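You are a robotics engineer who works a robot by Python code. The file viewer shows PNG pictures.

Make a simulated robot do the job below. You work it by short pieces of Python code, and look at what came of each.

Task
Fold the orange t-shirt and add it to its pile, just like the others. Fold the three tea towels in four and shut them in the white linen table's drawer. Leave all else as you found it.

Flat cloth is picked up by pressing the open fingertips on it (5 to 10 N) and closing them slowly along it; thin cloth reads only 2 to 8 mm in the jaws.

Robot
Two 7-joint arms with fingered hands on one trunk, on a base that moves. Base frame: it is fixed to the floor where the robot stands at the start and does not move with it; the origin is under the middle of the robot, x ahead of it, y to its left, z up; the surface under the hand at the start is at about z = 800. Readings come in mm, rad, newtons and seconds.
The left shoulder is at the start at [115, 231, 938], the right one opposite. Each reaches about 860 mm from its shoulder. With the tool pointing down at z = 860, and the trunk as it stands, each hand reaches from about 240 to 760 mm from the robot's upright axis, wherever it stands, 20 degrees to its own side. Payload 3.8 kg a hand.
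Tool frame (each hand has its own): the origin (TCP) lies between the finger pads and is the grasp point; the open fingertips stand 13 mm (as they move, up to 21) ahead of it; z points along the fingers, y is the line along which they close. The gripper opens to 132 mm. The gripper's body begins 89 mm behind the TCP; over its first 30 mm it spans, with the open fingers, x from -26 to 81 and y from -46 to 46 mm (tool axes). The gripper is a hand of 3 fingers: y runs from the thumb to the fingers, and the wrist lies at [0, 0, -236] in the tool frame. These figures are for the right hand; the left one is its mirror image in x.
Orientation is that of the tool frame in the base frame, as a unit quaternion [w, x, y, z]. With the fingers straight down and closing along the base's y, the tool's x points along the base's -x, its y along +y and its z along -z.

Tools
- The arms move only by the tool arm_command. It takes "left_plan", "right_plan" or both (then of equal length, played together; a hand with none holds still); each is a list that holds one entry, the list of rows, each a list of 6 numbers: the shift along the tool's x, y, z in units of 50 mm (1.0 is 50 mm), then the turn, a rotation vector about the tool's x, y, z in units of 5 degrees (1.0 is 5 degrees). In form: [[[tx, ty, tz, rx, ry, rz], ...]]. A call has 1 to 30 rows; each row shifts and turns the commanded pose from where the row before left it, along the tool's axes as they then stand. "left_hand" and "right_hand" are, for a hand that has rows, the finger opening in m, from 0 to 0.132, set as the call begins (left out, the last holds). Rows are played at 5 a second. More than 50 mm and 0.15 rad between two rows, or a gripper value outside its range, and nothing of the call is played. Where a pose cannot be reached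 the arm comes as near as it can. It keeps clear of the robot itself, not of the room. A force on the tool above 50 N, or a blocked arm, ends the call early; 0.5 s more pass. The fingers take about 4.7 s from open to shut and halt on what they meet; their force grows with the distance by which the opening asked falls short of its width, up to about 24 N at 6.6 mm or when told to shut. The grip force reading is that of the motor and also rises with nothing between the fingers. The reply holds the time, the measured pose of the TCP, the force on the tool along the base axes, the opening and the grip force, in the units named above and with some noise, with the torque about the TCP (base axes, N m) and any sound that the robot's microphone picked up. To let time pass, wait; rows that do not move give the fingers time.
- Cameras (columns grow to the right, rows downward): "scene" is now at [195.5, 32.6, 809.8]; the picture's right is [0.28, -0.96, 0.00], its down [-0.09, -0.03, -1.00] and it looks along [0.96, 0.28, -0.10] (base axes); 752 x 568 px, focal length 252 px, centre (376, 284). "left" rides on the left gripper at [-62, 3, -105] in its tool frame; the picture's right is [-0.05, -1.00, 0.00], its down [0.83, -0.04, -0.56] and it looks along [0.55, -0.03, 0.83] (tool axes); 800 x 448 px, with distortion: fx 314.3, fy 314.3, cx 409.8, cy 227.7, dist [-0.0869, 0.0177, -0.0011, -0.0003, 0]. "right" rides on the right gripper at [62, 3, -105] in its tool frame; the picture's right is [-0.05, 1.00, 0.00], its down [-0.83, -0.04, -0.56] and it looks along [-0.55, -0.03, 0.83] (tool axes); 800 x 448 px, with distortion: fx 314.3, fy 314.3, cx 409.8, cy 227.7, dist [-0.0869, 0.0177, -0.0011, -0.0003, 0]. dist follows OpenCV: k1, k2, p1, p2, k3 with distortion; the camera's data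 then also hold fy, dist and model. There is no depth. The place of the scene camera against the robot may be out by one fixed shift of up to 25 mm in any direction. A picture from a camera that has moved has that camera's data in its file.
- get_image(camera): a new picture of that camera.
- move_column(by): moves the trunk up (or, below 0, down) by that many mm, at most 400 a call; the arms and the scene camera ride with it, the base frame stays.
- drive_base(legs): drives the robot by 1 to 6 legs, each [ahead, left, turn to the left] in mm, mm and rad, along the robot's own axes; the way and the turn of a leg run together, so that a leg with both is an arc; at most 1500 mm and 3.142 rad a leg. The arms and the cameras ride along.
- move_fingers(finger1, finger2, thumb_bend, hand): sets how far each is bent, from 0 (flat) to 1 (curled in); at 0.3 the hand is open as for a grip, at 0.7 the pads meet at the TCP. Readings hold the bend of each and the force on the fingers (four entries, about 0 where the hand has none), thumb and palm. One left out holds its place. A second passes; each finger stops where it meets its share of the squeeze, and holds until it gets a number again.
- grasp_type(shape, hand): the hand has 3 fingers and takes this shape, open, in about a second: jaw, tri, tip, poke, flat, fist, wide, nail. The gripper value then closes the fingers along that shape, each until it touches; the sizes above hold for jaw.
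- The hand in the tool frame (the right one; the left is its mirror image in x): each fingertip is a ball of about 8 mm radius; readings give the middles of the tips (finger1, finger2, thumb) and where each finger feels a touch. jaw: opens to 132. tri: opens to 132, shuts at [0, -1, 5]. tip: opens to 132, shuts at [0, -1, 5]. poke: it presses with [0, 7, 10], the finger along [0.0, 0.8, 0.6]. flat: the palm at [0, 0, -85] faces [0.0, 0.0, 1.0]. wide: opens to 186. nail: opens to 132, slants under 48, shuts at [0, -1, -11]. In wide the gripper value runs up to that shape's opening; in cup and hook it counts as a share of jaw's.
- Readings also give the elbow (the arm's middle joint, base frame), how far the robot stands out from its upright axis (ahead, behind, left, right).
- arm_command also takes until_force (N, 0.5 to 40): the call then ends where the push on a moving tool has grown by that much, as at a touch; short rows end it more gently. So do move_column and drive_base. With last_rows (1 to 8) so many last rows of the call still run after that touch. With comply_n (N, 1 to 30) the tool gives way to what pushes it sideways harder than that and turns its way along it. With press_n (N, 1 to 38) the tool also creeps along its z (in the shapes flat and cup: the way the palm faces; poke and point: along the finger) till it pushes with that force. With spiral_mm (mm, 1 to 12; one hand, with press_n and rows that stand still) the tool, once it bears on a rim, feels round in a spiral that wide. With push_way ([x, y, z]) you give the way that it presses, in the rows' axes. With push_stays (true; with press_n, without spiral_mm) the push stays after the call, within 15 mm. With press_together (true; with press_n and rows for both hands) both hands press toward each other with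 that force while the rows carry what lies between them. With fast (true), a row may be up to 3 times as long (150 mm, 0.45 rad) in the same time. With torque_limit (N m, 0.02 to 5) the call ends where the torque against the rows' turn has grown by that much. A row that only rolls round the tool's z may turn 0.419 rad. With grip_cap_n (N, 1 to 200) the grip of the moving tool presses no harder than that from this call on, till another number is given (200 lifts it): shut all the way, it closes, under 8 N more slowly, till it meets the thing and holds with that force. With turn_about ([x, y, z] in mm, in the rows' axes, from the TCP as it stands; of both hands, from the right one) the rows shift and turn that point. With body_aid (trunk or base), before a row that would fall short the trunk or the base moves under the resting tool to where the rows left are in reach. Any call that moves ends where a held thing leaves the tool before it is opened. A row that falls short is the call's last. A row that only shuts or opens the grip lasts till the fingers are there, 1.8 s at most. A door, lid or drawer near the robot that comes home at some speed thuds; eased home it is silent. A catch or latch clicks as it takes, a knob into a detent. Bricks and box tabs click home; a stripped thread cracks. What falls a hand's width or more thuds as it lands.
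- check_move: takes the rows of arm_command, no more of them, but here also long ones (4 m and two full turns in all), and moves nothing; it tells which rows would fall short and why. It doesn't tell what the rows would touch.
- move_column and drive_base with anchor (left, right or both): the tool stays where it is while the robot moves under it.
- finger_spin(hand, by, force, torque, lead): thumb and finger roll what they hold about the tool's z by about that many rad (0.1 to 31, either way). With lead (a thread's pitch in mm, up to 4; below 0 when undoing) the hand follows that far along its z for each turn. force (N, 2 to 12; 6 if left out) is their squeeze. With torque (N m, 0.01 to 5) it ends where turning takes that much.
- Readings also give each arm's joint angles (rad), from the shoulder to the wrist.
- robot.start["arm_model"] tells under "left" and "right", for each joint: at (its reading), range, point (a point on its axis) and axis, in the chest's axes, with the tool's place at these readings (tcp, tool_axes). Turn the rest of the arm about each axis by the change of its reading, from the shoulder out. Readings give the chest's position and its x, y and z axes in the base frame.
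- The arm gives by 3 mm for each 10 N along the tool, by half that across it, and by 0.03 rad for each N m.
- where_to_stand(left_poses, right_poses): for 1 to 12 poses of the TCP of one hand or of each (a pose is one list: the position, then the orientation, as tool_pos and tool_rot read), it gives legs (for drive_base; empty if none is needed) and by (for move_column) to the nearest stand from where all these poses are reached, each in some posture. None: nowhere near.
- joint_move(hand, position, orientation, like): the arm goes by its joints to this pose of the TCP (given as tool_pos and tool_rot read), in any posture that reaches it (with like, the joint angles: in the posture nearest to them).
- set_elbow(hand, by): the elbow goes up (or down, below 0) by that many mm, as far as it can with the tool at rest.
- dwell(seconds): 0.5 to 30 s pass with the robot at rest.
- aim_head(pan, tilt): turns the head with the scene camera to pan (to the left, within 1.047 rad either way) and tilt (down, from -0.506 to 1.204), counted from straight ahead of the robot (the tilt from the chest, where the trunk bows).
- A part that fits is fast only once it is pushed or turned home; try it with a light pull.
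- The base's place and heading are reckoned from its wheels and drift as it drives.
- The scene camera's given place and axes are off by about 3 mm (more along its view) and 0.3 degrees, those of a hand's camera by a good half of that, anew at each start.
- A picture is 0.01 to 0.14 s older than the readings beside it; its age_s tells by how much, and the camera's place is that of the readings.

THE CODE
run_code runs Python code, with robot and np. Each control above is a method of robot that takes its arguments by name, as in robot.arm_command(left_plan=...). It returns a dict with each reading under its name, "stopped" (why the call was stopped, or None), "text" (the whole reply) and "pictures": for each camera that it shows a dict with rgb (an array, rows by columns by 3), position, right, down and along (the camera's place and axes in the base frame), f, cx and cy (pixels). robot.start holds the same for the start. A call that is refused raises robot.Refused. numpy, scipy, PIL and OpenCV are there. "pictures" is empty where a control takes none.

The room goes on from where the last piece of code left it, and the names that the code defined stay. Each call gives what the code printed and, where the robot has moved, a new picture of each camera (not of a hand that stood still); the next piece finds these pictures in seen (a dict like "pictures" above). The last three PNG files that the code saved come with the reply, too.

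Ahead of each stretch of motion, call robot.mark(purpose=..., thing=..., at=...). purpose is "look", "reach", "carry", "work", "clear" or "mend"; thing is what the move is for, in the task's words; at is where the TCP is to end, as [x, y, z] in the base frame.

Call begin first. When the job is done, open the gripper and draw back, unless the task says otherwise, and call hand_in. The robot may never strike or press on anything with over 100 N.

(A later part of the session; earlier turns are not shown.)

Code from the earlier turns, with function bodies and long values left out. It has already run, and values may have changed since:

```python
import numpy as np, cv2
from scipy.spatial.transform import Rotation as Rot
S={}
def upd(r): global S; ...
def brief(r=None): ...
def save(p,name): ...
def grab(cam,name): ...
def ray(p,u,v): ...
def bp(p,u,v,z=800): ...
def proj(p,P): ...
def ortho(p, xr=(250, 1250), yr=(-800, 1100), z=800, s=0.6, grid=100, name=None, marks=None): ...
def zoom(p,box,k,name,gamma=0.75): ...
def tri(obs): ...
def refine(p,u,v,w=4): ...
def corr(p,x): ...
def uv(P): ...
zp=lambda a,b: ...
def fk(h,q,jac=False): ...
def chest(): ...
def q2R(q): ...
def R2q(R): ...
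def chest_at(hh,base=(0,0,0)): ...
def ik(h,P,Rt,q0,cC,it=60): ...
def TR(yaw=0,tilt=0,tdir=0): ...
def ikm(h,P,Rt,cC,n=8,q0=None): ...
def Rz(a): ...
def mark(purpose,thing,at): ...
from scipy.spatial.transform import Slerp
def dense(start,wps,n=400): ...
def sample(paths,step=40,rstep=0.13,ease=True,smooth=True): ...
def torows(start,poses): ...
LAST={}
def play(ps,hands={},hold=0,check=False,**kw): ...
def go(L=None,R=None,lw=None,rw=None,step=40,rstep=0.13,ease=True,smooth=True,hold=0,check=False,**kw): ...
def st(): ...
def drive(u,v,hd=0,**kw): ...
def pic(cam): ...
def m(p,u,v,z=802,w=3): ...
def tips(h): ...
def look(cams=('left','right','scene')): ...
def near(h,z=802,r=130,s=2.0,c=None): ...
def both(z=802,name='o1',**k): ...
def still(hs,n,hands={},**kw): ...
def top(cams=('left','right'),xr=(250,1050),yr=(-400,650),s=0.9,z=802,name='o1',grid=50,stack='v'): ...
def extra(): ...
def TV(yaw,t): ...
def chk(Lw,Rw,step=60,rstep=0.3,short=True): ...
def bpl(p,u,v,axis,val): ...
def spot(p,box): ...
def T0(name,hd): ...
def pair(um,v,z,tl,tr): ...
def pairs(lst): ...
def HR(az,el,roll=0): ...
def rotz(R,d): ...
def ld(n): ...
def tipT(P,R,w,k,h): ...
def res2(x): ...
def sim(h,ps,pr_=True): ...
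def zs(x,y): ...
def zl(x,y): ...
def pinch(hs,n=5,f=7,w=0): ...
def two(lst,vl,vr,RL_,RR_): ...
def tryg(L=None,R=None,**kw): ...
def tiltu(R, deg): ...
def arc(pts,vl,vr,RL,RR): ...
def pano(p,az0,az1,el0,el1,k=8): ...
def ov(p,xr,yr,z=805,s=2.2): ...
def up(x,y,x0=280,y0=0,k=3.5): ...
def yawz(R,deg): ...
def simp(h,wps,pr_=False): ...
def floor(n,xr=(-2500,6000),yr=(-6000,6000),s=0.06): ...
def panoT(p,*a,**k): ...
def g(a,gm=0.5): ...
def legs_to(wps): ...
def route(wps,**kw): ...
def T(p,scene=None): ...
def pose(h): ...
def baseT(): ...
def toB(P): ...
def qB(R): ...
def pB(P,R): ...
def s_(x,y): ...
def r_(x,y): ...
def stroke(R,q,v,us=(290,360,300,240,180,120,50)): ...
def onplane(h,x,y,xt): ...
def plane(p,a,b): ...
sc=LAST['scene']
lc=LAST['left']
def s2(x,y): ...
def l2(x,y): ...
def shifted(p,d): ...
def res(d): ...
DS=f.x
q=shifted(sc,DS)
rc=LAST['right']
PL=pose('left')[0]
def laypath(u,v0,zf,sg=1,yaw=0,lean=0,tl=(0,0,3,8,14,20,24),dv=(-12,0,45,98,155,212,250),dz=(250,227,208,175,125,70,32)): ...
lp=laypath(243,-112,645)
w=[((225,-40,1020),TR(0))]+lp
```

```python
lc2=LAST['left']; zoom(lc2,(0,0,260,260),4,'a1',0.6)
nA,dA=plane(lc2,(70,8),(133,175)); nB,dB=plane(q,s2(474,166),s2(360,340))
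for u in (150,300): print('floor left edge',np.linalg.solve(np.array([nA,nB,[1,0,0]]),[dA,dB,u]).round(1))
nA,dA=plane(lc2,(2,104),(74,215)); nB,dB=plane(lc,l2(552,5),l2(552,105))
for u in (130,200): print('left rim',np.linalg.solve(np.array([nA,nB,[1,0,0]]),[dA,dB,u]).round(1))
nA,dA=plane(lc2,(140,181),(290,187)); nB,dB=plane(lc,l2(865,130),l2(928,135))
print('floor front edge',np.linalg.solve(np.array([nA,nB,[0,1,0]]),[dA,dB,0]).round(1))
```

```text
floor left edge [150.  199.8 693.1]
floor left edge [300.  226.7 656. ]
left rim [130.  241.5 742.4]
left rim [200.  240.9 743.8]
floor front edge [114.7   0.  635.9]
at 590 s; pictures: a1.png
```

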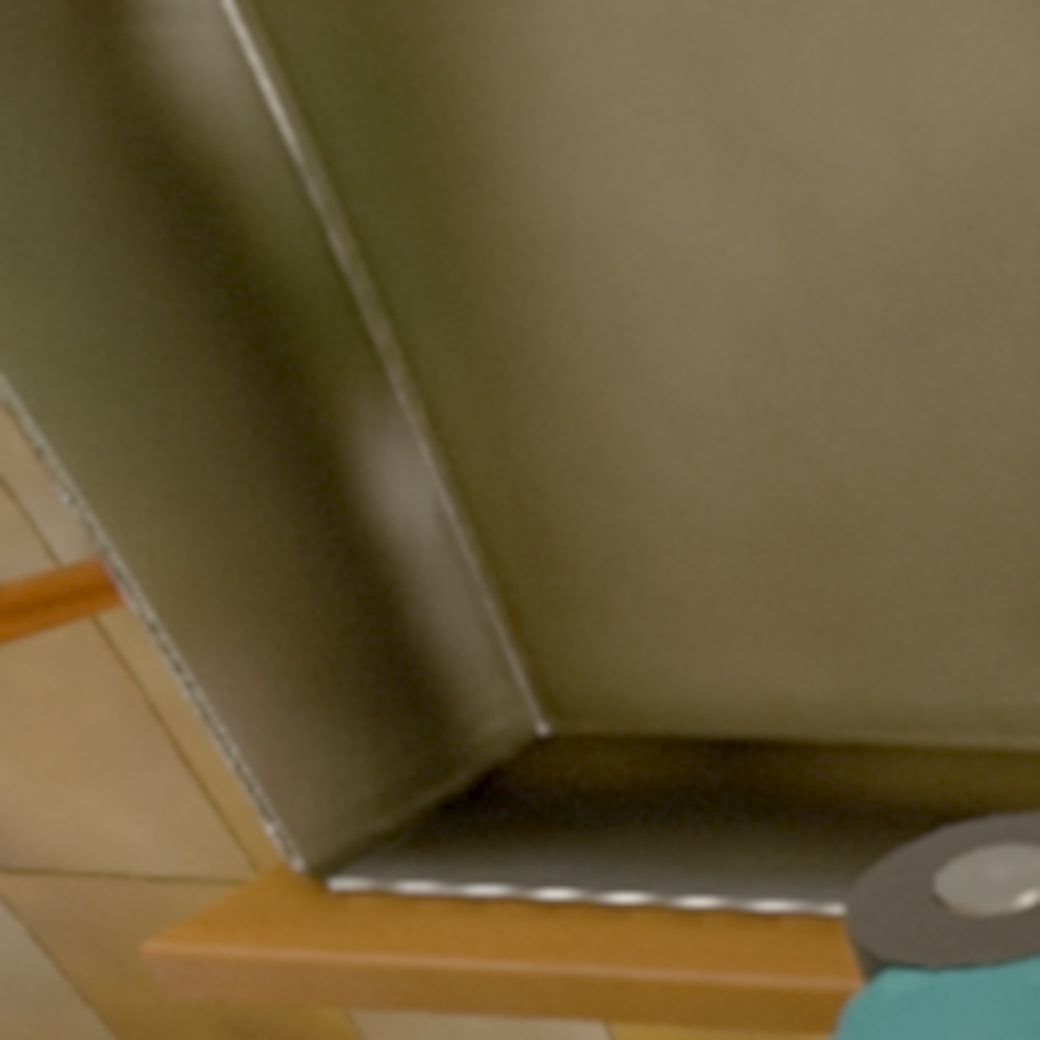

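```python
d=ray(lc2,135.5,182.5)[0]; X=lc2['position']+d*(239-lc2['position'][1])/d[1]; print(X.round(1))
zf=float(np.clip(X[2],636,650)); print(zf)
lp=[((243,v,zf+dz),TR(0,t,-90)) for v,dz,t in [(-104,230,0),(-58,209,3),(-4,176,7),(55,126,12),(111,71,17),(146,33,21)]]
r=tryg(L=lp,step=[18,20,22,28,30,25]); st()
look(); zoom(LAST['scene'],(190,100,620,400),2.6,'a1',0.55);
```

```text
[122.1 239.  654.6]
650.0
15 rows; every row is in reach
left fingertips at the last pose, as now bent (base frame): [[1246.0, -500.0, 674.0], [1270.0, -497.0, 674.0], [1257.0, -487.0, 681.0]]
t 593.4 base [-2.75285e+02 -3.40100e+00 -1.00000e-03] h 189.0 stopped None sound None
  left [241.7 144.3 683. ] yaw -0 z [ 0.   -0.36 -0.93] F [-0.6  0.7  0.6] w 0.0 gf 23.9 q [ 1.4   0.99 -1.36  1.53 -1.52  0.91 -0.82] elb z 1022.2
  right [ 77.6   9.7 700.7] yaw 126 z [ 0.77  0.54 -0.34] F [5.4 0.9 0.1] w 0.0 gf 24.3 q [-0.2  -0.04 -0.44  2.07 -2.67  0.43 -0.78] elb z 819.9
at 593 s; pictures: scene, left, a1.png
```

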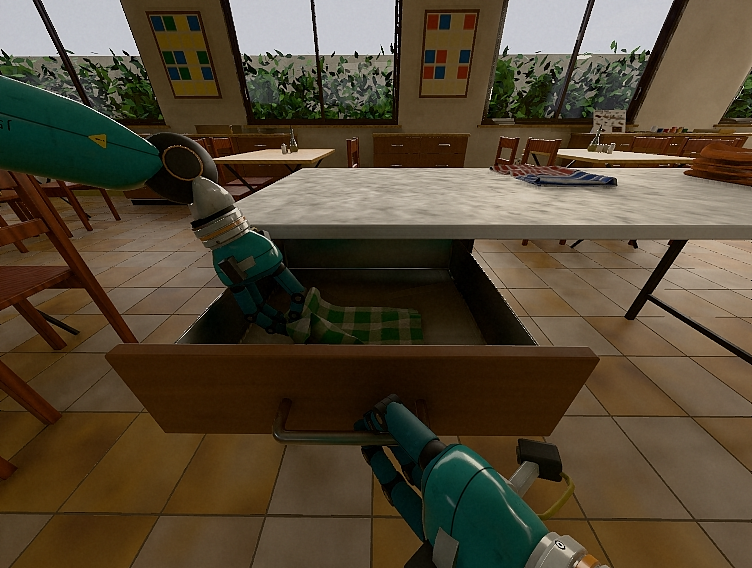

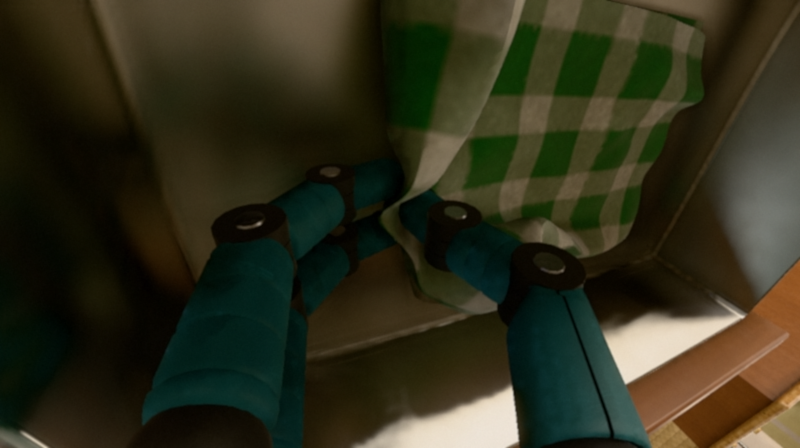

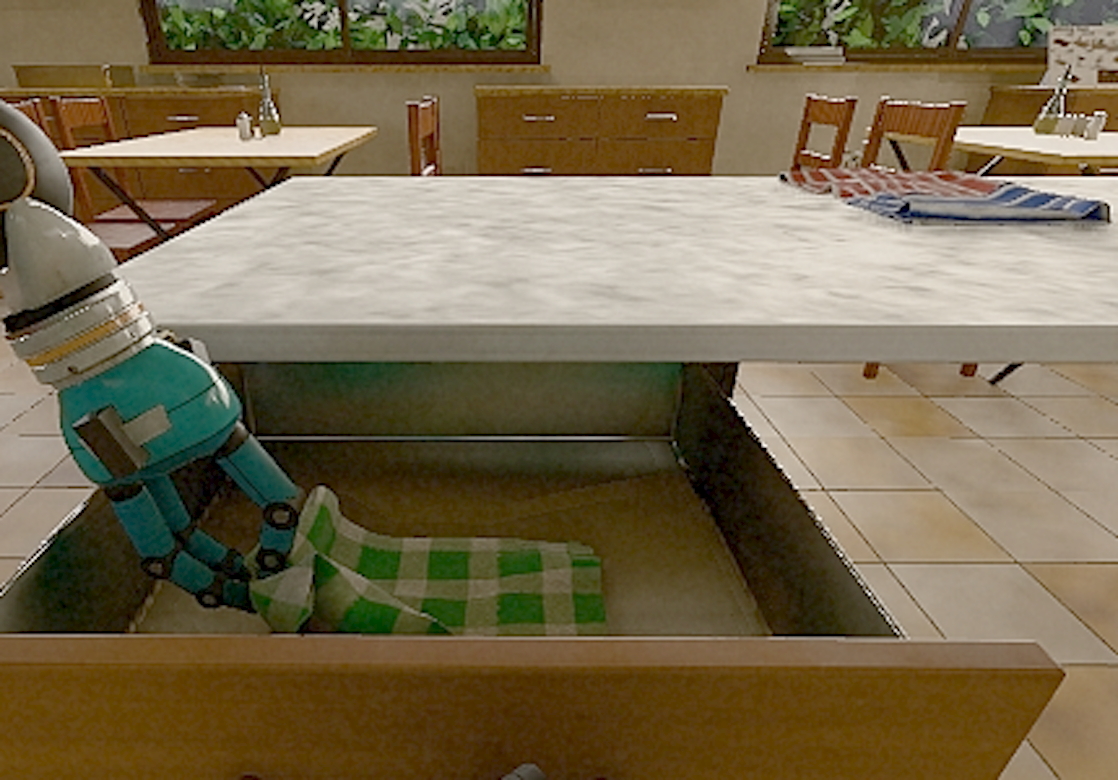

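```python
mark('clear','green tea towel',(270,150,900))
P,R=pose('left')
go(L=[(P+[0,5,3],R)],lw=34,hold=3); st()
go(L=[(P+[0,16,24],TR(0,19,-90)),(P+[4,14,80],TR(0,10,-90)),((270,150,900),TR(0))],step=[14,25,40]); st()
look(); zoom(LAST['scene'],(190,200,620,400),2.6,'a1',0.55);
top(('left',),xr=(80,420),yr=(-200,280),s=2,z=658,name='o1')
```

```text
t 594.5 base [-2.75285e+02 -3.40100e+00 -1.00000e-03] h 189.0 stopped None sound None
  left [241.9 149.6 685.6] yaw -0 z [ 0.   -0.36 -0.93] F [-0.3  0.6  0.3] w 36.0 gf 0.0 q [ 1.4   1.   -1.35  1.54 -1.52  0.92 -0.83] elb z 1023.8
  right [ 77.6   9.7 700.7] yaw 126 z [ 0.77  0.54 -0.34] F [5.3 0.9 0.1] w 0.0 gf 23.9 q [-0.2  -0.04 -0.44  2.07 -2.67  0.43 -0.78] elb z 820.0
t 597.2 base [-2.75285e+02 -3.40100e+00 -1.00000e-03] h 189.0 stopped None sound None
  left [270.7 150.6 899.8] yaw 0 z [-0. -0. -1.] F [-0.4  0.7  0.6] w 35.4 gf 0.1 q [ 1.89  1.   -1.35  1.58 -1.46  1.52 -0.56] elb z 1149.1
  right [ 77.6   9.7 700.7] yaw 126 z [ 0.77  0.54 -0.34] F [5.3 0.8 0.1] w 0.0 gf 24.1 q [-0.2  -0.04 -0.44  2.07 -2.67  0.43 -0.78] elb z 820.0
at 597 s; pictures: scene, left, a1.png, o1.png
```

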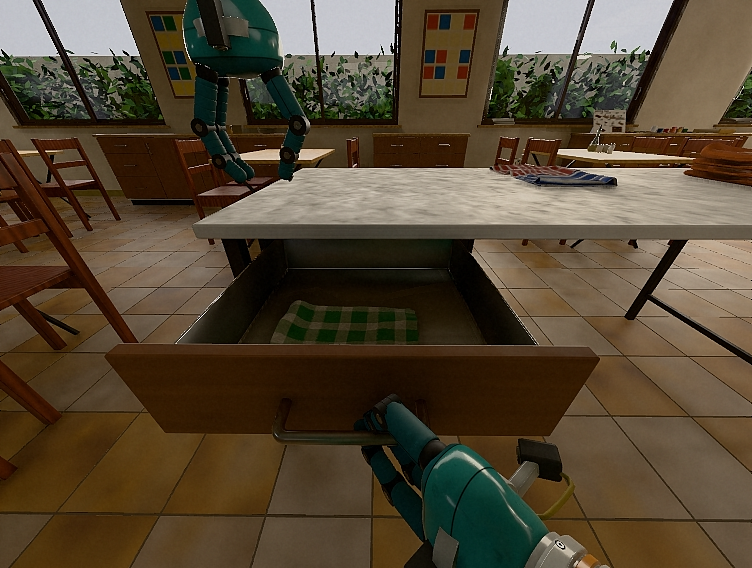

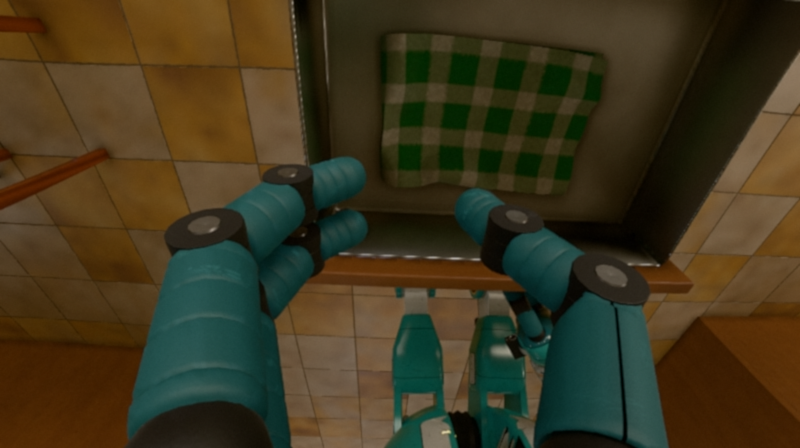

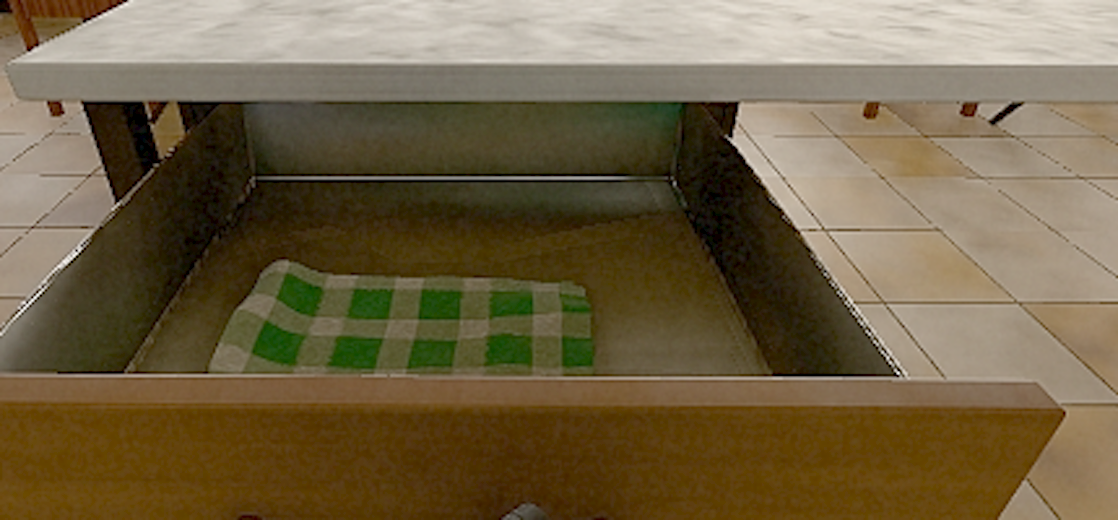

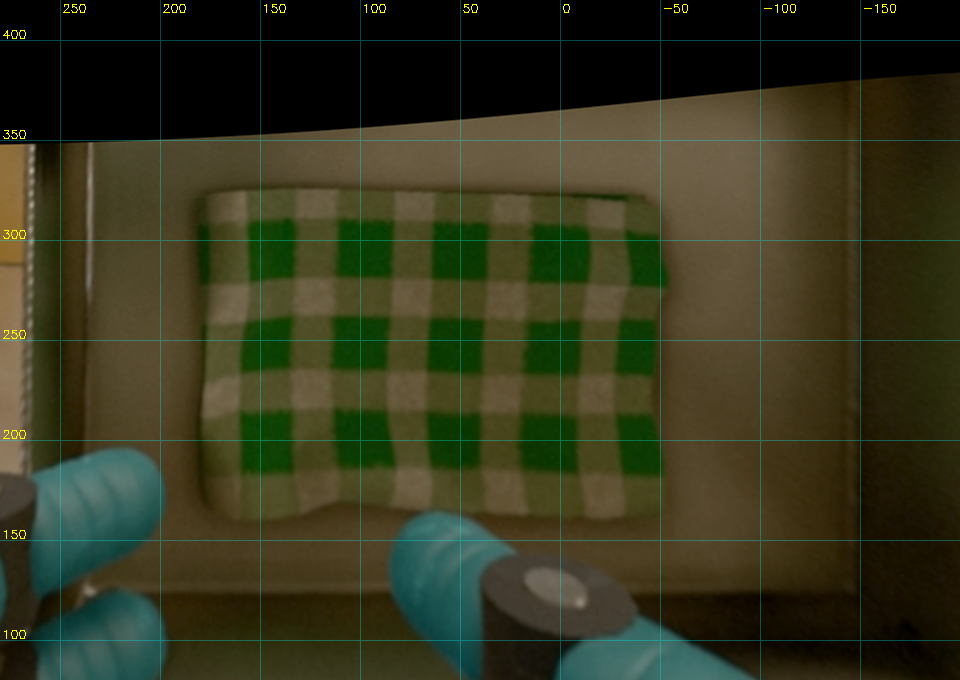

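```python
sc=LAST['scene']; q=shifted(sc,DS)
zoom(sc,(480,150,640,200),7,'a1',0.7)
for n,px in [('red far +v',(490.5,167.5)),('red near +v',(503,175.5)),('red -v near?',(580,174)),('blue far +v',(517,178.5)),('blue near +v',(537,185.5)),('blue near -v',(617,185)),('leg',(631,319))]:
    print(n,bp(q,*px,0 if n=='leg' else 801).round(0))
P,R=pose('right'); RT=tiltu(TR(180),-10)
Rm=Slerp([0,1],Rot.from_matrix([R,RT]))
wR=[(P-50*R[:,2],R),((20,-130,840),Rm(0.4).as_matrix()),((170,-300,980),RT)]
wL=[((268,140,910),TR(0)),((262,100,940),TR(0)),((255,60,960),TR(0))]
simp('right',wR); r=go(L=wL,R=wR,check=True)
```

```text
red far +v [1081. -454.  801.]
red near +v [ 881. -422.  801.]
red -v near? [ 918. -712.  801.]
blue far +v [ 822. -443.  801.]
blue near +v [ 708. -447.  801.]
blue near -v [ 719. -684.  801.]
leg [ 1081. -1461.     0.]
  maxerr 82.7 qmin [-1.12 -0.37 -0.46  2.   -2.7   0.41 -1.37] qmax [ 0.1   2.16  1.6   2.48 -1.39  1.41  0.03] end [-1.01  2.16  1.6   2.   -1.39  1.41 -0.7 ]
14 rows; right hand would fall short: row 4, 5, 6, 7, 8, 9, 10, 11, 12, 13, 14 (row 4: joint 4 at its end (1 is at the shoulder); short by 11.0 mm and 0.035 rad; another posture of the arm reaches the last pose; with body_aid the robot looks for a place from which the rows are in reach)
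left fingertips at the last pose, as now bent (base frame): [[1227.0, -433.0, 955.0], [1251.0, -431.0, 955.0], [1234.0, -380.0, 956.0]]
right fingertips at the last pose, as now bent (base frame): [[1278.0, -39.0, 979.0], [1301.0, -33.0, 974.0], [1290.0, -38.0, 980.0]]
at 597 s; pictures: scene, a1.png
```

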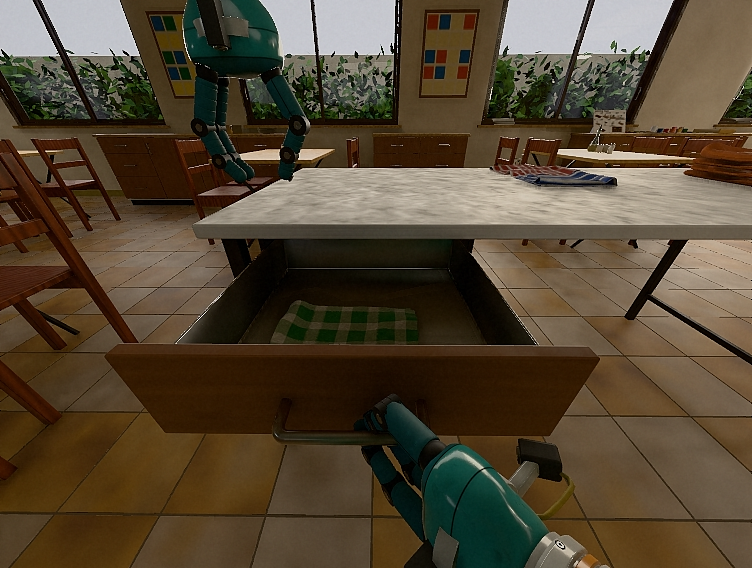

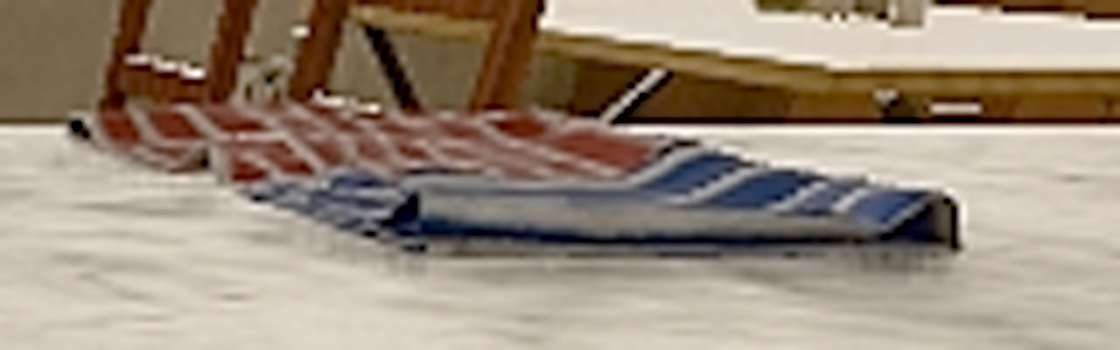

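```python
for nm,wR in dict(
 a=[(P-38*R[:,2],R),((48,-15,815),R),((190,-60,880),Rm(0.35).as_matrix()),((230,-220,950),RT)],
 b=[(P-38*R[:,2],R),((45,-5,815),HR(38,-24,90)),((170,-20,870),Rm(0.3).as_matrix()),((240,-120,915),Rm(0.65).as_matrix()),((235,-260,960),RT)]).items():
    print(nm); simp('right',wR); r=go(R=wR,check=True)
print(P-38*R[:,2])
```

```text
a
  maxerr 26.6 qmin [-0.37 -0.37 -0.5   1.95 -2.83  0.41 -0.9 ] qmax [ 1.37  1.03 -0.02  2.48 -1.82  1.98 -0.3 ] end [ 1.37  1.03 -0.5   1.95 -1.82  1.98 -0.55]
17 rows; right hand would fall short: row 4, 5, 6, 7, 9, 10, 11, 12, 13, 14, 15, 16, 17 (row 4: the arm would meet the robot's body; short by 18.0 mm and 0.0 rad; another posture of the arm reaches the last pose; with body_aid the robot looks for a place from which the rows are in reach)
right fingertips at the last pose, as now bent (base frame): [[1225.0, -124.0, 949.0], [1248.0, -119.0, 944.0], [1237.0, -124.0, 950.0]]
b
  maxerr 24.0 qmin [-0.36 -0.37 -0.5   1.91 -2.83  0.41 -0.95] qmax [ 1.32  1.1  -0.01  2.48 -1.8   1.98 -0.37] end [ 1.32  1.1  -0.42  1.91 -1.8   1.98 -0.66]
16 rows; right hand would fall short: row 4, 5, 6, 7, 8, 10, 11, 12, 13, 14, 15, 16 (row 4: the arm would meet the robot's body; short by 28.0 mm and 0.017 rad; another posture of the arm reaches the last pose; with body_aid the robot looks for a place from which the rows are in reach)
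right fingertips at the last pose, as now bent (base frame): [[1216.0, -85.0, 959.0], [1240.0, -79.0, 954.0], [1229.0, -84.0, 960.0]]
[ 48.29320422 -10.77473312 713.69490773]
at 597 s; pictures: scene
```

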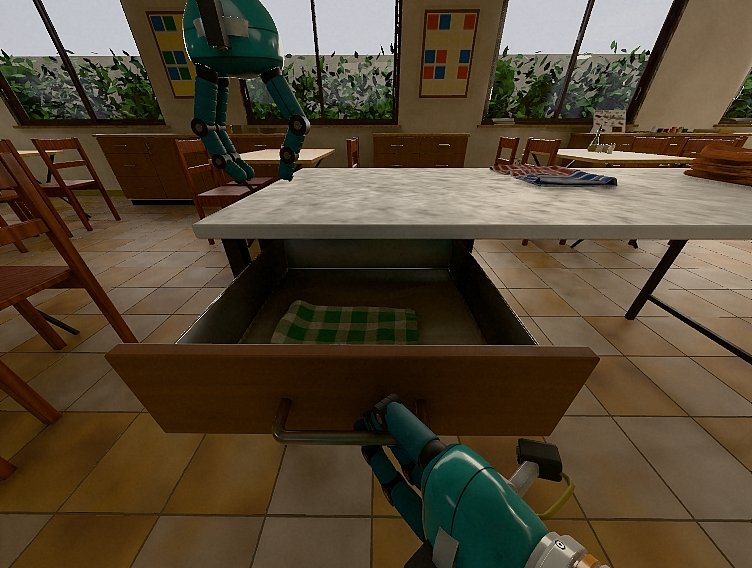

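```python
for nm,wR in dict(
 a=[(P-38*R[:,2],R),((45,-120,745),HR(38,-22,90)),((75,-250,795),HR(40,-30,90)),((190,-310,870),Rm(0.5).as_matrix()),((235,-300,950),RT)],
 b=[(P-38*R[:,2],R),((45,-130,735),HR(42,-20,90)),((85,-265,785),HR(50,-28,90)),((200,-300,860),HR(60,-55,100)),((235,-300,950),RT)]).items():
    print(nm); simp('right',wR); r=go(R=wR,check=True)
print(HR(90,-90,90).round(2),TR(180).round(2))
```

```text
a
  maxerr 0.1 qmin [-0.31 -0.01 -0.53  1.9  -2.66  0.42 -0.79] qmax [ 1.3   1.46  0.28  2.42 -1.61  1.79 -0.5 ] end [ 1.3   1.3  -0.53  1.9  -1.7   1.79 -0.73]
19 rows; every row is in reach
right fingertips at the last pose, as now bent (base frame): [[1213.0, -45.0, 949.0], [1236.0, -40.0, 944.0], [1225.0, -45.0, 950.0]]
b
  maxerr 0.3 qmin [-0.28 -0.01 -0.65  1.89 -2.66  0.19 -1.14] qmax [ 1.38  1.66  0.06  2.3  -1.19  1.71 -0.44] end [ 1.38  1.36 -0.65  1.91 -1.65  1.71 -0.73]
20 rows; every row is in reach
right fingertips at the last pose, as now bent (base frame): [[1213.0, -45.0, 949.0], [1236.0, -40.0, 944.0], [1225.0, -45.0, 950.0]]
[[ 1.  0.  0.]
 [ 0. -1.  0.]
 [ 0. -0. -1.]] [[ 1. -0.  0.]
 [-0. -1.  0.]
 [ 0.  0. -1.]]
at 597 s; pictures: scene
```

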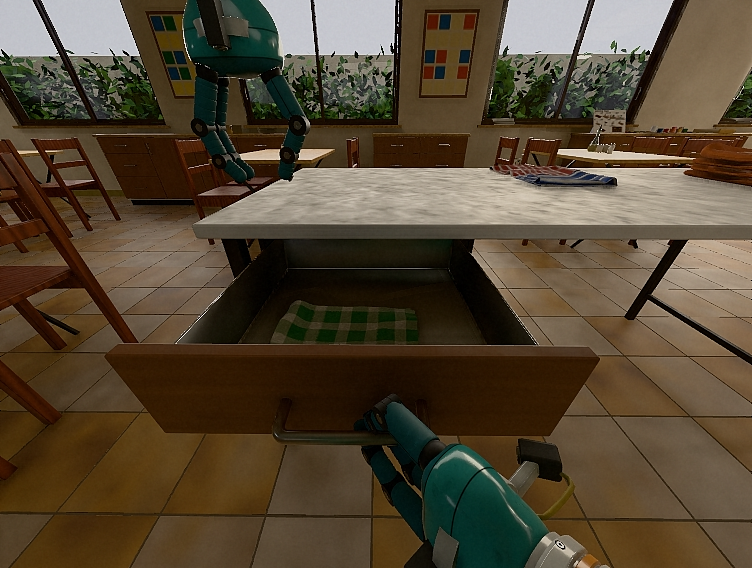

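```python
wR=[(P-45*R[:,2],R),((38,-125,738),HR(38,-22,90)),((68,-255,795),HR(40,-30,90)),((190,-310,870),Rm(0.5).as_matrix()),((235,-300,950),RT)]
PL=pose('left')[0]; LT=TR(0)
wL=[(PL+(np.array((255,70,940))-PL)*f,LT) for f in (0.05,0.25,0.5,0.8,1)]
r=go(L=wL,R=wR,check=True,step=[18,35,40,40,40])
if 'fall short' not in r['text']:
    mark('clear','drawer handle',(235,-300,950))
    still(['right'],1,{'right':42}); st()
    go(L=wL,R=wR,step=[18,35,40,40,40],lw=44,rw=44); st()
```

```text
21 rows; every row is in reach
left fingertips at the last pose, as now bent (base frame): [[1228.0, -444.0, 935.0], [1252.0, -441.0, 935.0], [1235.0, -391.0, 936.0]]
right fingertips at the last pose, as now bent (base frame): [[1213.0, -45.0, 949.0], [1236.0, -40.0, 944.0], [1225.0, -45.0, 950.0]]
t 599.5 base [-2.75285e+02 -3.40100e+00 -1.00000e-03] h 190.0 stopped None sound None
  left [270.  150.6 900.3] yaw 0 z [-0. -0. -1.] F [-0.3  0.8  0.7] w 35.4 gf 0.1 q [ 1.89  1.   -1.35  1.58 -1.46  1.52 -0.56] elb z 1149.1
  right [ 76.    9.4 699. ] yaw 126 z [ 0.77  0.54 -0.34] F [-4.2  0.2 -1.3] w 43.2 gf 0.1 q [-0.2  -0.04 -0.44  2.07 -2.66  0.43 -0.79] elb z 820.0
t 604.2 base [-2.75285e+02 -3.40100e+00 -1.00000e-03] h 190.0 stopped None sound None
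  left [255.2  70.5 939.6] yaw 0 z [-0. -0. -1.] F [-0.5  0.5  0.8] w 44.4 gf 0.0 q [ 1.99  0.83 -1.32  1.54 -1.43  1.59 -0.42] elb z 1165.9
  right [ 233.9 -301.2  951.2] yaw 180 z [ 0.17  0.01 -0.99] F [ 0.6  0.2 -0.9] w 43.5 gf 0.1 q [ 1.32  1.32 -0.55  1.9  -1.68  1.77 -0.74] elb z 1089.2
at 604 s; pictures: scene, right, left
```

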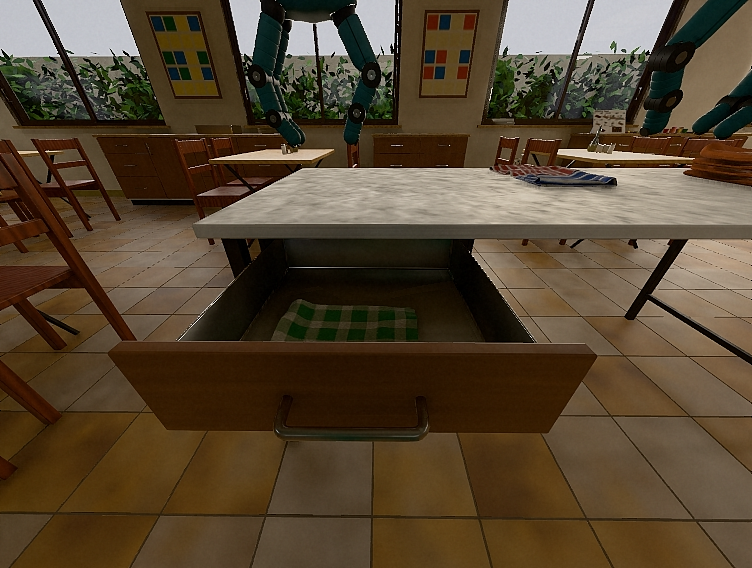

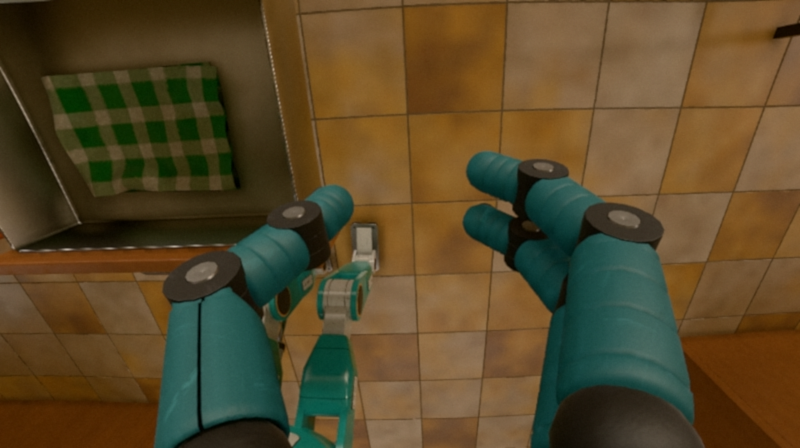

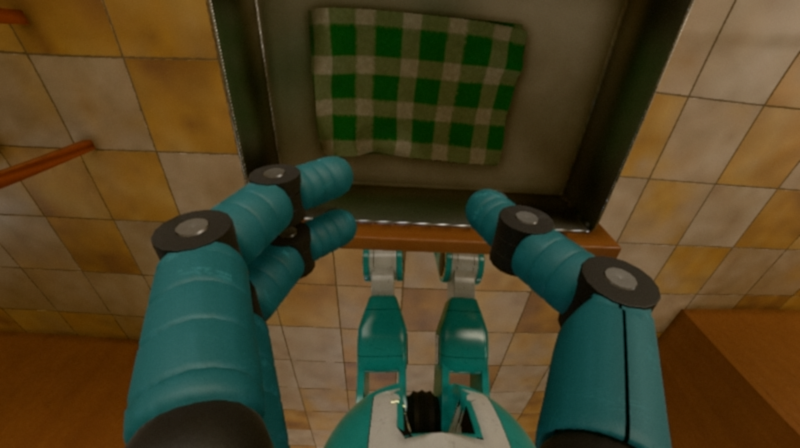

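```python
mark('reach','blue tea towel',(770,-530,940))
route([(-210,-440,0),(235,-610,0)]); st()
look(); zoom(LAST['scene'],(100,100,650,400),2.2,'a1',0.7);
```

```text
[[65.45, -436.57, 0.0], [445.0, -170.0, 0.0]]
base [ 241.97 -605.11    0.  ] 0.2 None
t 611.3 base [ 2.41973e+02 -6.05106e+02  4.00000e-03] h 189.0 stopped None sound None
  left [ 775.3 -530.9  939.1] yaw 1 z [-0. -0. -1.] F [-0.4  0.8  0.6] w 44.4 gf 0.0 q [ 1.99  0.83 -1.32  1.54 -1.43  1.59 -0.42] elb z 1165.8
  right [ 756.8 -902.3  951. ] yaw -180 z [ 0.17  0.01 -0.99] F [ 0.2 -0.  -0.4] w 43.5 gf 0.0 q [ 1.31  1.32 -0.55  1.9  -1.68  1.77 -0.74] elb z 1089.3
at 611 s; pictures: scene, right, left, a1.png
```

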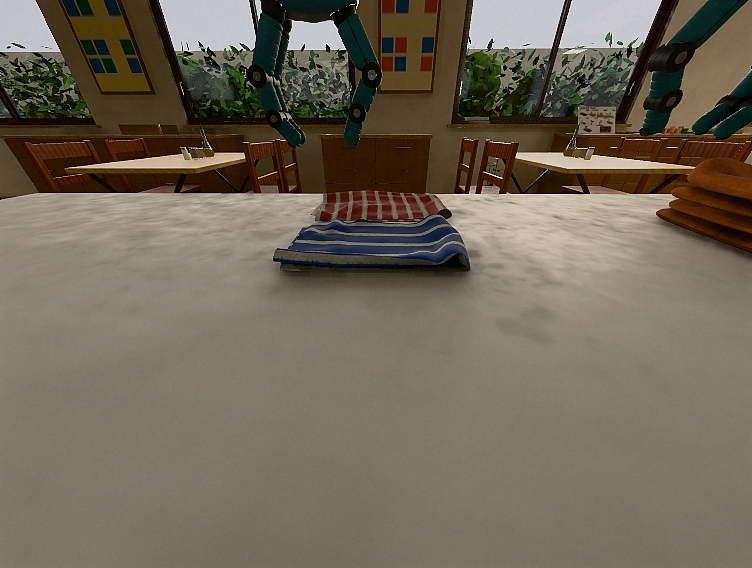

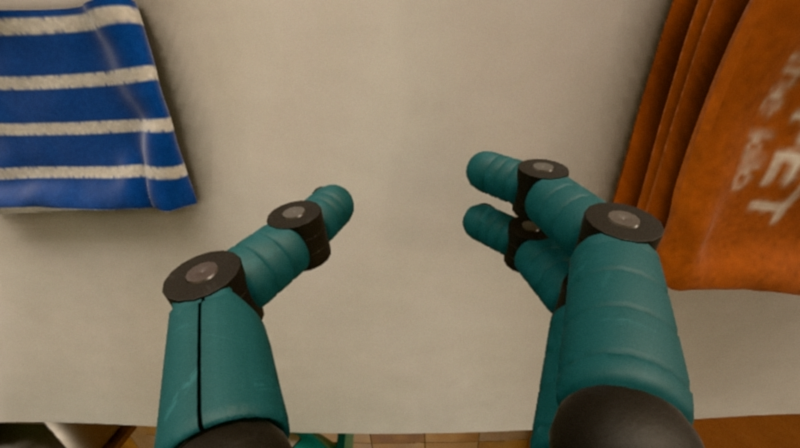

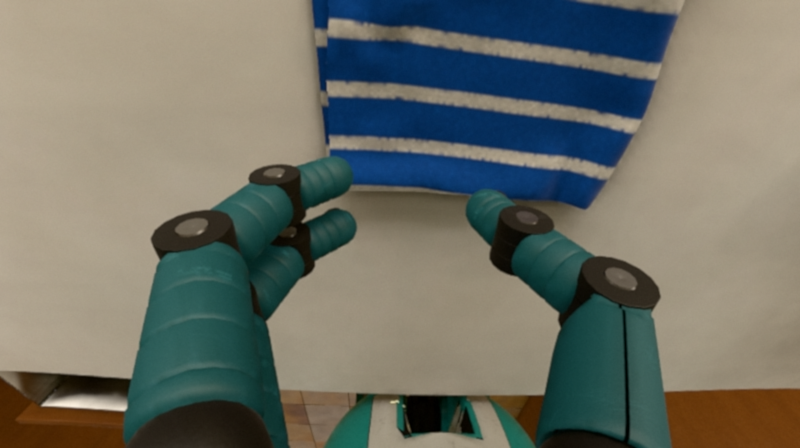

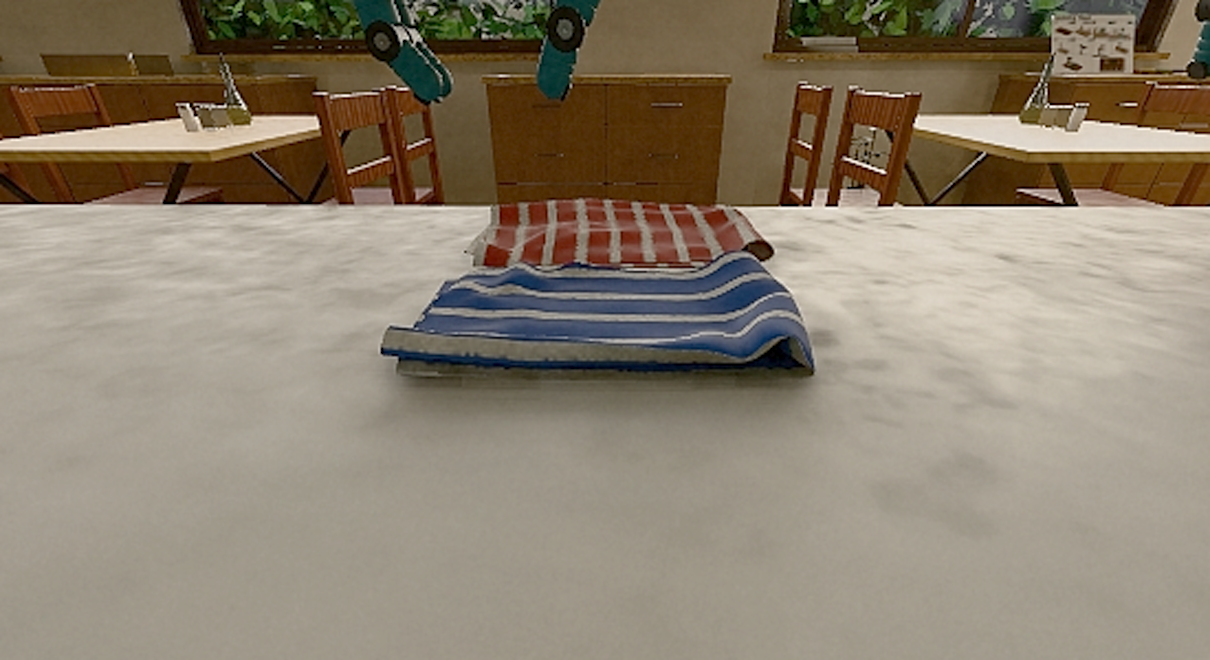

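```python
lc,rc,sc=LAST['left'],LAST['right'],LAST['scene']; q=shifted(sc,DS); LAST['sq']=q
top(('left','right'),xr=(640,900),yr=(-800,-400),s=2.2,z=812,name='o1')
zoom(sc,(260,175,490,285),5.5,'a1',0.6)
print('edge',bp(lc,400,393,800).round(0),bp(lc,720,390,800).round(0),bp(rc,400,433,800).round(0))
print('blue corner',tri([(lc,586,208),(rc,196,203)]), tri([(q,470,270),(rc,196,203)]))
print('stripe3 fold',tri([(lc,637,126),(rc,171,125)]))
print('stripe4 fold',tri([(lc,660,71),(rc,157,73)]))
```

```text
edge [ 376. -542.  800.] [  381. -1075.   800.] [ 377. -869.  800.]
blue corner (array([ 712.1912503 , -696.4008335 ,  801.79361762]), [array([ 1.4, -5. ]), array([-0.4,  4.9])]) (array([ 717.84115778, -698.5441393 ,  803.31636904]), [array([0.8, 0.6]), array([-1.2, -0.4])])
stripe3 fold (array([ 786.88603718, -704.83104396,  811.25047022]), [array([ 0.6, -1.4]), array([0.2, 1.3])])
stripe4 fold (array([ 826.26694987, -705.51091765,  810.64740238]), [array([ 0.9, -1.7]), array([0.4, 1.6])])
at 611 s; pictures: o1.png, a1.png
```

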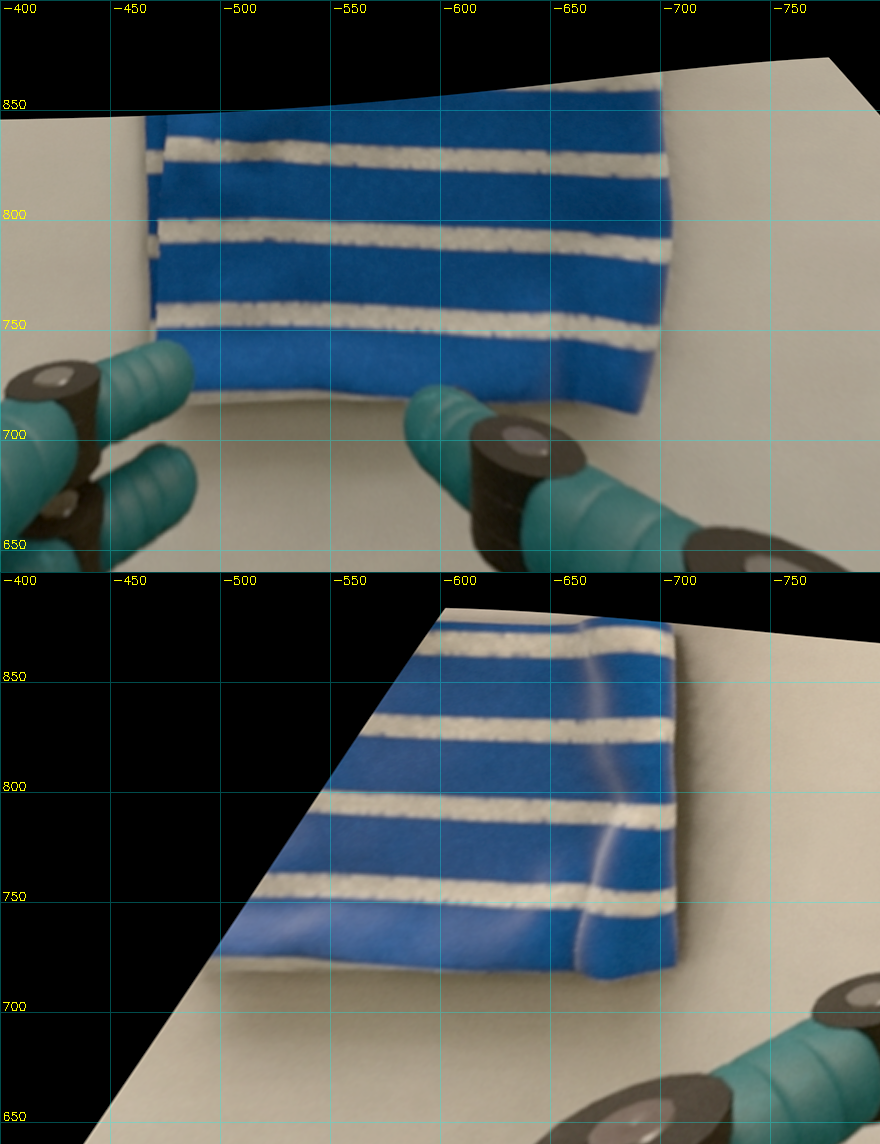

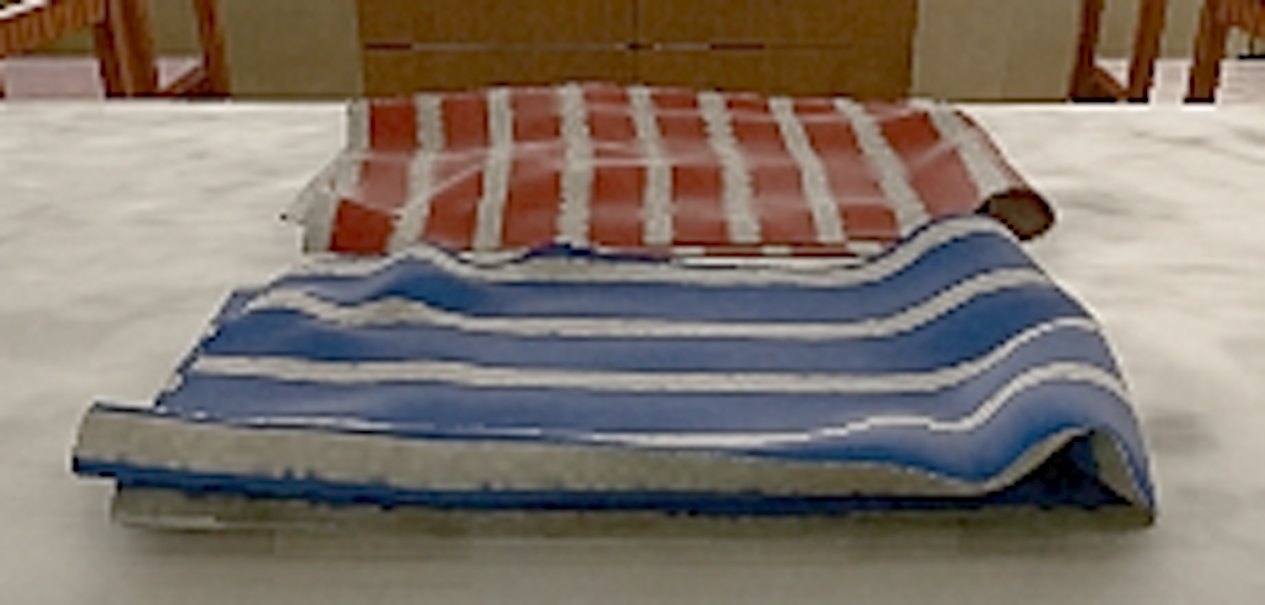

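```python
def onu(p,x,y,u):
    d=ray(p,x,y)[0]; return p['position']+d*(u-p['position'][0])/d[0]
def s5(x,y): return (260+(x+.5)/5.5-.5,175+(y+.5)/5.5-.5)
for u,pts in [(792,[(600,380),(930,383),(990,355),(1040,328),(1080,322),(1105,345)]),(829,[(600,325),(870,328),(950,290),(1020,275),(1060,295)]),(751,[(700,440),(960,420),(1020,378),(1080,370),(1120,400)])]:
    print(u,[tuple(onu(q,*s5(*p_),u)[1:].round(0)) for p_ in pts])
print('red near edge',bp(q,*s5(650,256),802).round(0),bp(q,*s5(1020,243),802).round(0),'red +v',bp(q,*s5(305,252),802).round(0),bp(q,*s5(282,217),802).round(0))
for u in (910,920): print([tuple(onu(q,*s5(*p_),u)[1:].round(0)) for p_ in [(1055,215),(1020,190),(980,207),(1030,240)]])
print('red far',[bp(q,*s5(940,102),z).round(0) for z in (815,825)])
```

```text
792 [(np.float64(-578.0), np.float64(804.0)), (np.float64(-662.0), np.float64(804.0)), (np.float64(-676.0), np.float64(812.0)), (np.float64(-688.0), np.float64(819.0)), (np.float64(-698.0), np.float64(821.0)), (np.float64(-705.0), np.float64(815.0))]
829 [(np.float64(-577.0), np.float64(805.0)), (np.float64(-652.0), np.float64(805.0)), (np.float64(-672.0), np.float64(816.0)), (np.float64(-691.0), np.float64(820.0)), (np.float64(-703.0), np.float64(814.0))]
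751 [(np.float64(-603.0), np.float64(807.0)), (np.float64(-661.0), np.float64(813.0)), (np.float64(-673.0), np.float64(823.0)), (np.float64(-686.0), np.float64(825.0)), (np.float64(-697.0), np.float64(818.0))]
red near edge [ 899. -590.  802.] [ 914. -712.  802.] red +v [ 901. -478.  802.] [ 939. -462.  802.]
[(np.float64(-721.0), np.float64(813.0)), (np.float64(-708.0), np.float64(821.0)), (np.float64(-696.0), np.float64(815.0)), (np.float64(-714.0), np.float64(804.0))]
[(np.float64(-724.0), np.float64(810.0)), (np.float64(-711.0), np.float64(818.0)), (np.float64(-699.0), np.float64(812.0)), (np.float64(-717.0), np.float64(801.0))]
red far [array([1061., -709.,  815.]), array([1015., -700.,  825.])]
at 611 s; pictures: none, as the robot has not moved
```

```python
RB=tiltu(TR(0,6,90),-10); print(RB.round(2))
w=[((792,-680,885),RB),((798,-722,840),RB),((798,-712,826),RB),((798,-697,818),RB)]
simp('left',w)
mark('reach','blue tea towel',(798,-697,815))
r=tryg(L=w,step=[40,25,12,9],lw=31); st(); print(tips('left').round(1))
```

```text
[[-0.98 -0.02  0.17]
 [ 0.    0.99  0.1 ]
 [-0.17  0.1  -0.98]]
  maxerr 0.1 qmin [ 1.98  0.18 -1.5   0.98 -1.69  1.42 -0.39] qmax [ 2.06  0.78 -1.33  1.51 -1.45  1.58 -0.27] end [ 1.98  0.23 -1.5   1.05 -1.69  1.42 -0.3 ]
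11 rows; every row is in reach
left fingertips at the last pose, as now bent (base frame): [[617.0, 266.0, 818.0], [641.0, 268.0, 814.0], [622.0, 327.0, 811.0]]
t 613.8 base [ 2.42263e+02 -6.05233e+02  4.00000e-03] h 189.0 stopped None sound None
  left [ 797.8 -696.6  818. ] yaw 1 z [ 0.17  0.1  -0.98] F [-0.4  0.6  0.9] w 31.0 gf 0.0 q [ 1.98  0.23 -1.5   1.06 -1.7   1.42 -0.29] elb z 1104.1
  right [ 756.8 -902.3  951.1] yaw -180 z [ 0.17  0.01 -0.99] F [0.3 0.2 0. ] w 43.5 gf 0.1 q [ 1.31  1.32 -0.55  1.9  -1.68  1.77 -0.74] elb z 1089.3
[[ 810.3 -672.6  816.8]
 [ 786.9 -672.8  813.9]
 [ 799.9 -721.2  811. ]]
at 614 s; pictures: scene, left
```

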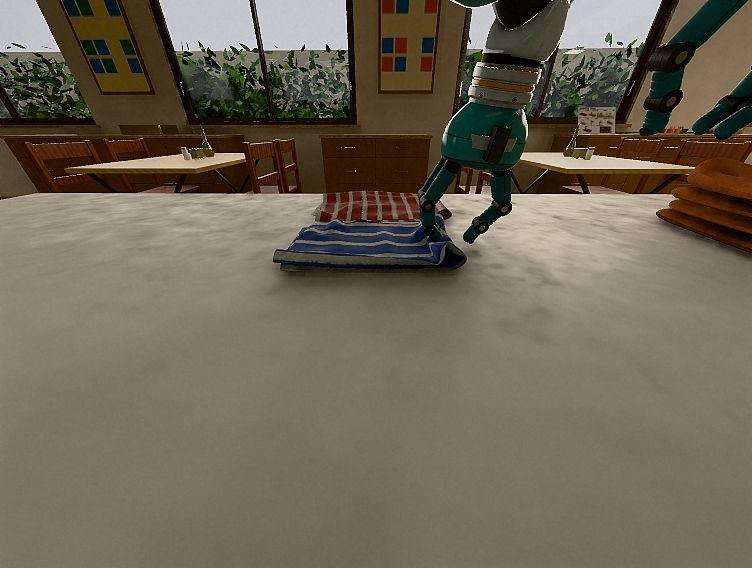

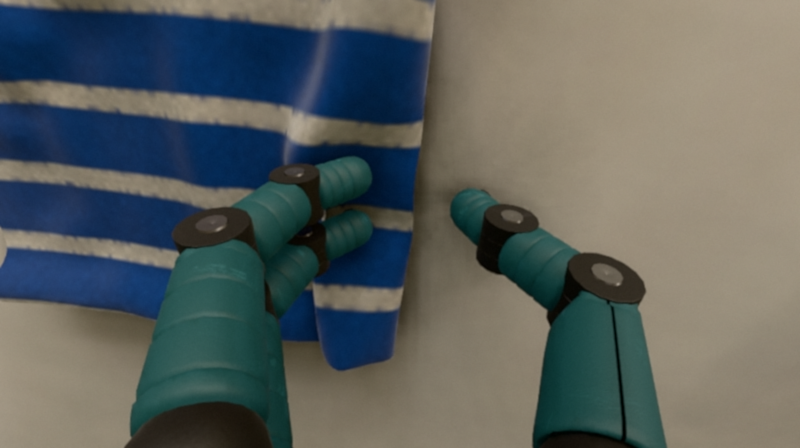

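```python
mark('reach','blue tea towel',(798,-687,813))
still(['left'],3,press_n=4); st(); print(S['left_finger forces'])
P,R=pose('left')
ps={'left':[(P+[0,2.0*(i+1),0],R) for i in range(5)]}
play(ps,{'left':0},hold=2,press_n=4); st(); print(S['left_fingertips'],S['left_finger forces'])
look(); zoom(LAST['scene'],(260,175,520,285),4.5,'a1',0.6);
```

```text
t 614.9 base [ 2.42164e+02 -6.05223e+02  4.00000e-03] h 189.0 stopped None sound None
  left [ 798.4 -697.   815.8] yaw 1 z [ 0.17  0.1  -0.98] F [-0.4  1.   2.2] w 31.0 gf 0.1 q [ 1.97  0.22 -1.5   1.05 -1.7   1.42 -0.3 ] elb z 1102.1
  right [ 756.7 -902.3  951.4] yaw -180 z [ 0.17  0.01 -0.99] F [0.2 0.2 0. ] w 43.5 gf 0.1 q [ 1.31  1.32 -0.55  1.9  -1.68  1.77 -0.74] elb z 1089.3
[0.0, 0.1, 0.0, 0.0, 0.1, 0.0]
t 616.8 base [ 2.42263e+02 -6.05233e+02  4.00000e-03] h 189.0 stopped None sound None
  left [ 798.  -686.5  816.7] yaw 1 z [ 0.17  0.1  -0.98] F [-0.6  1.1  5.6] w 0.0 gf 4.3 q [ 1.97  0.26 -1.5   1.1  -1.7   1.42 -0.28] elb z 1103.9
  right [ 756.5 -902.3  951.3] yaw -180 z [ 0.17  0.01 -0.99] F [0.2 0.2 0. ] w 43.5 gf 0.1 q [ 1.31  1.32 -0.55  1.9  -1.68  1.77 -0.74] elb z 1089.3
[[-12.1, 2.9, 5.8], [11.5, 8.5, 6.2], [-0.5, -5.1, 6.4]] [0.0, 0.0, 0.0, 0.0, 0.1, 0.1]
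at 617 s; pictures: scene, left, a1.png
```

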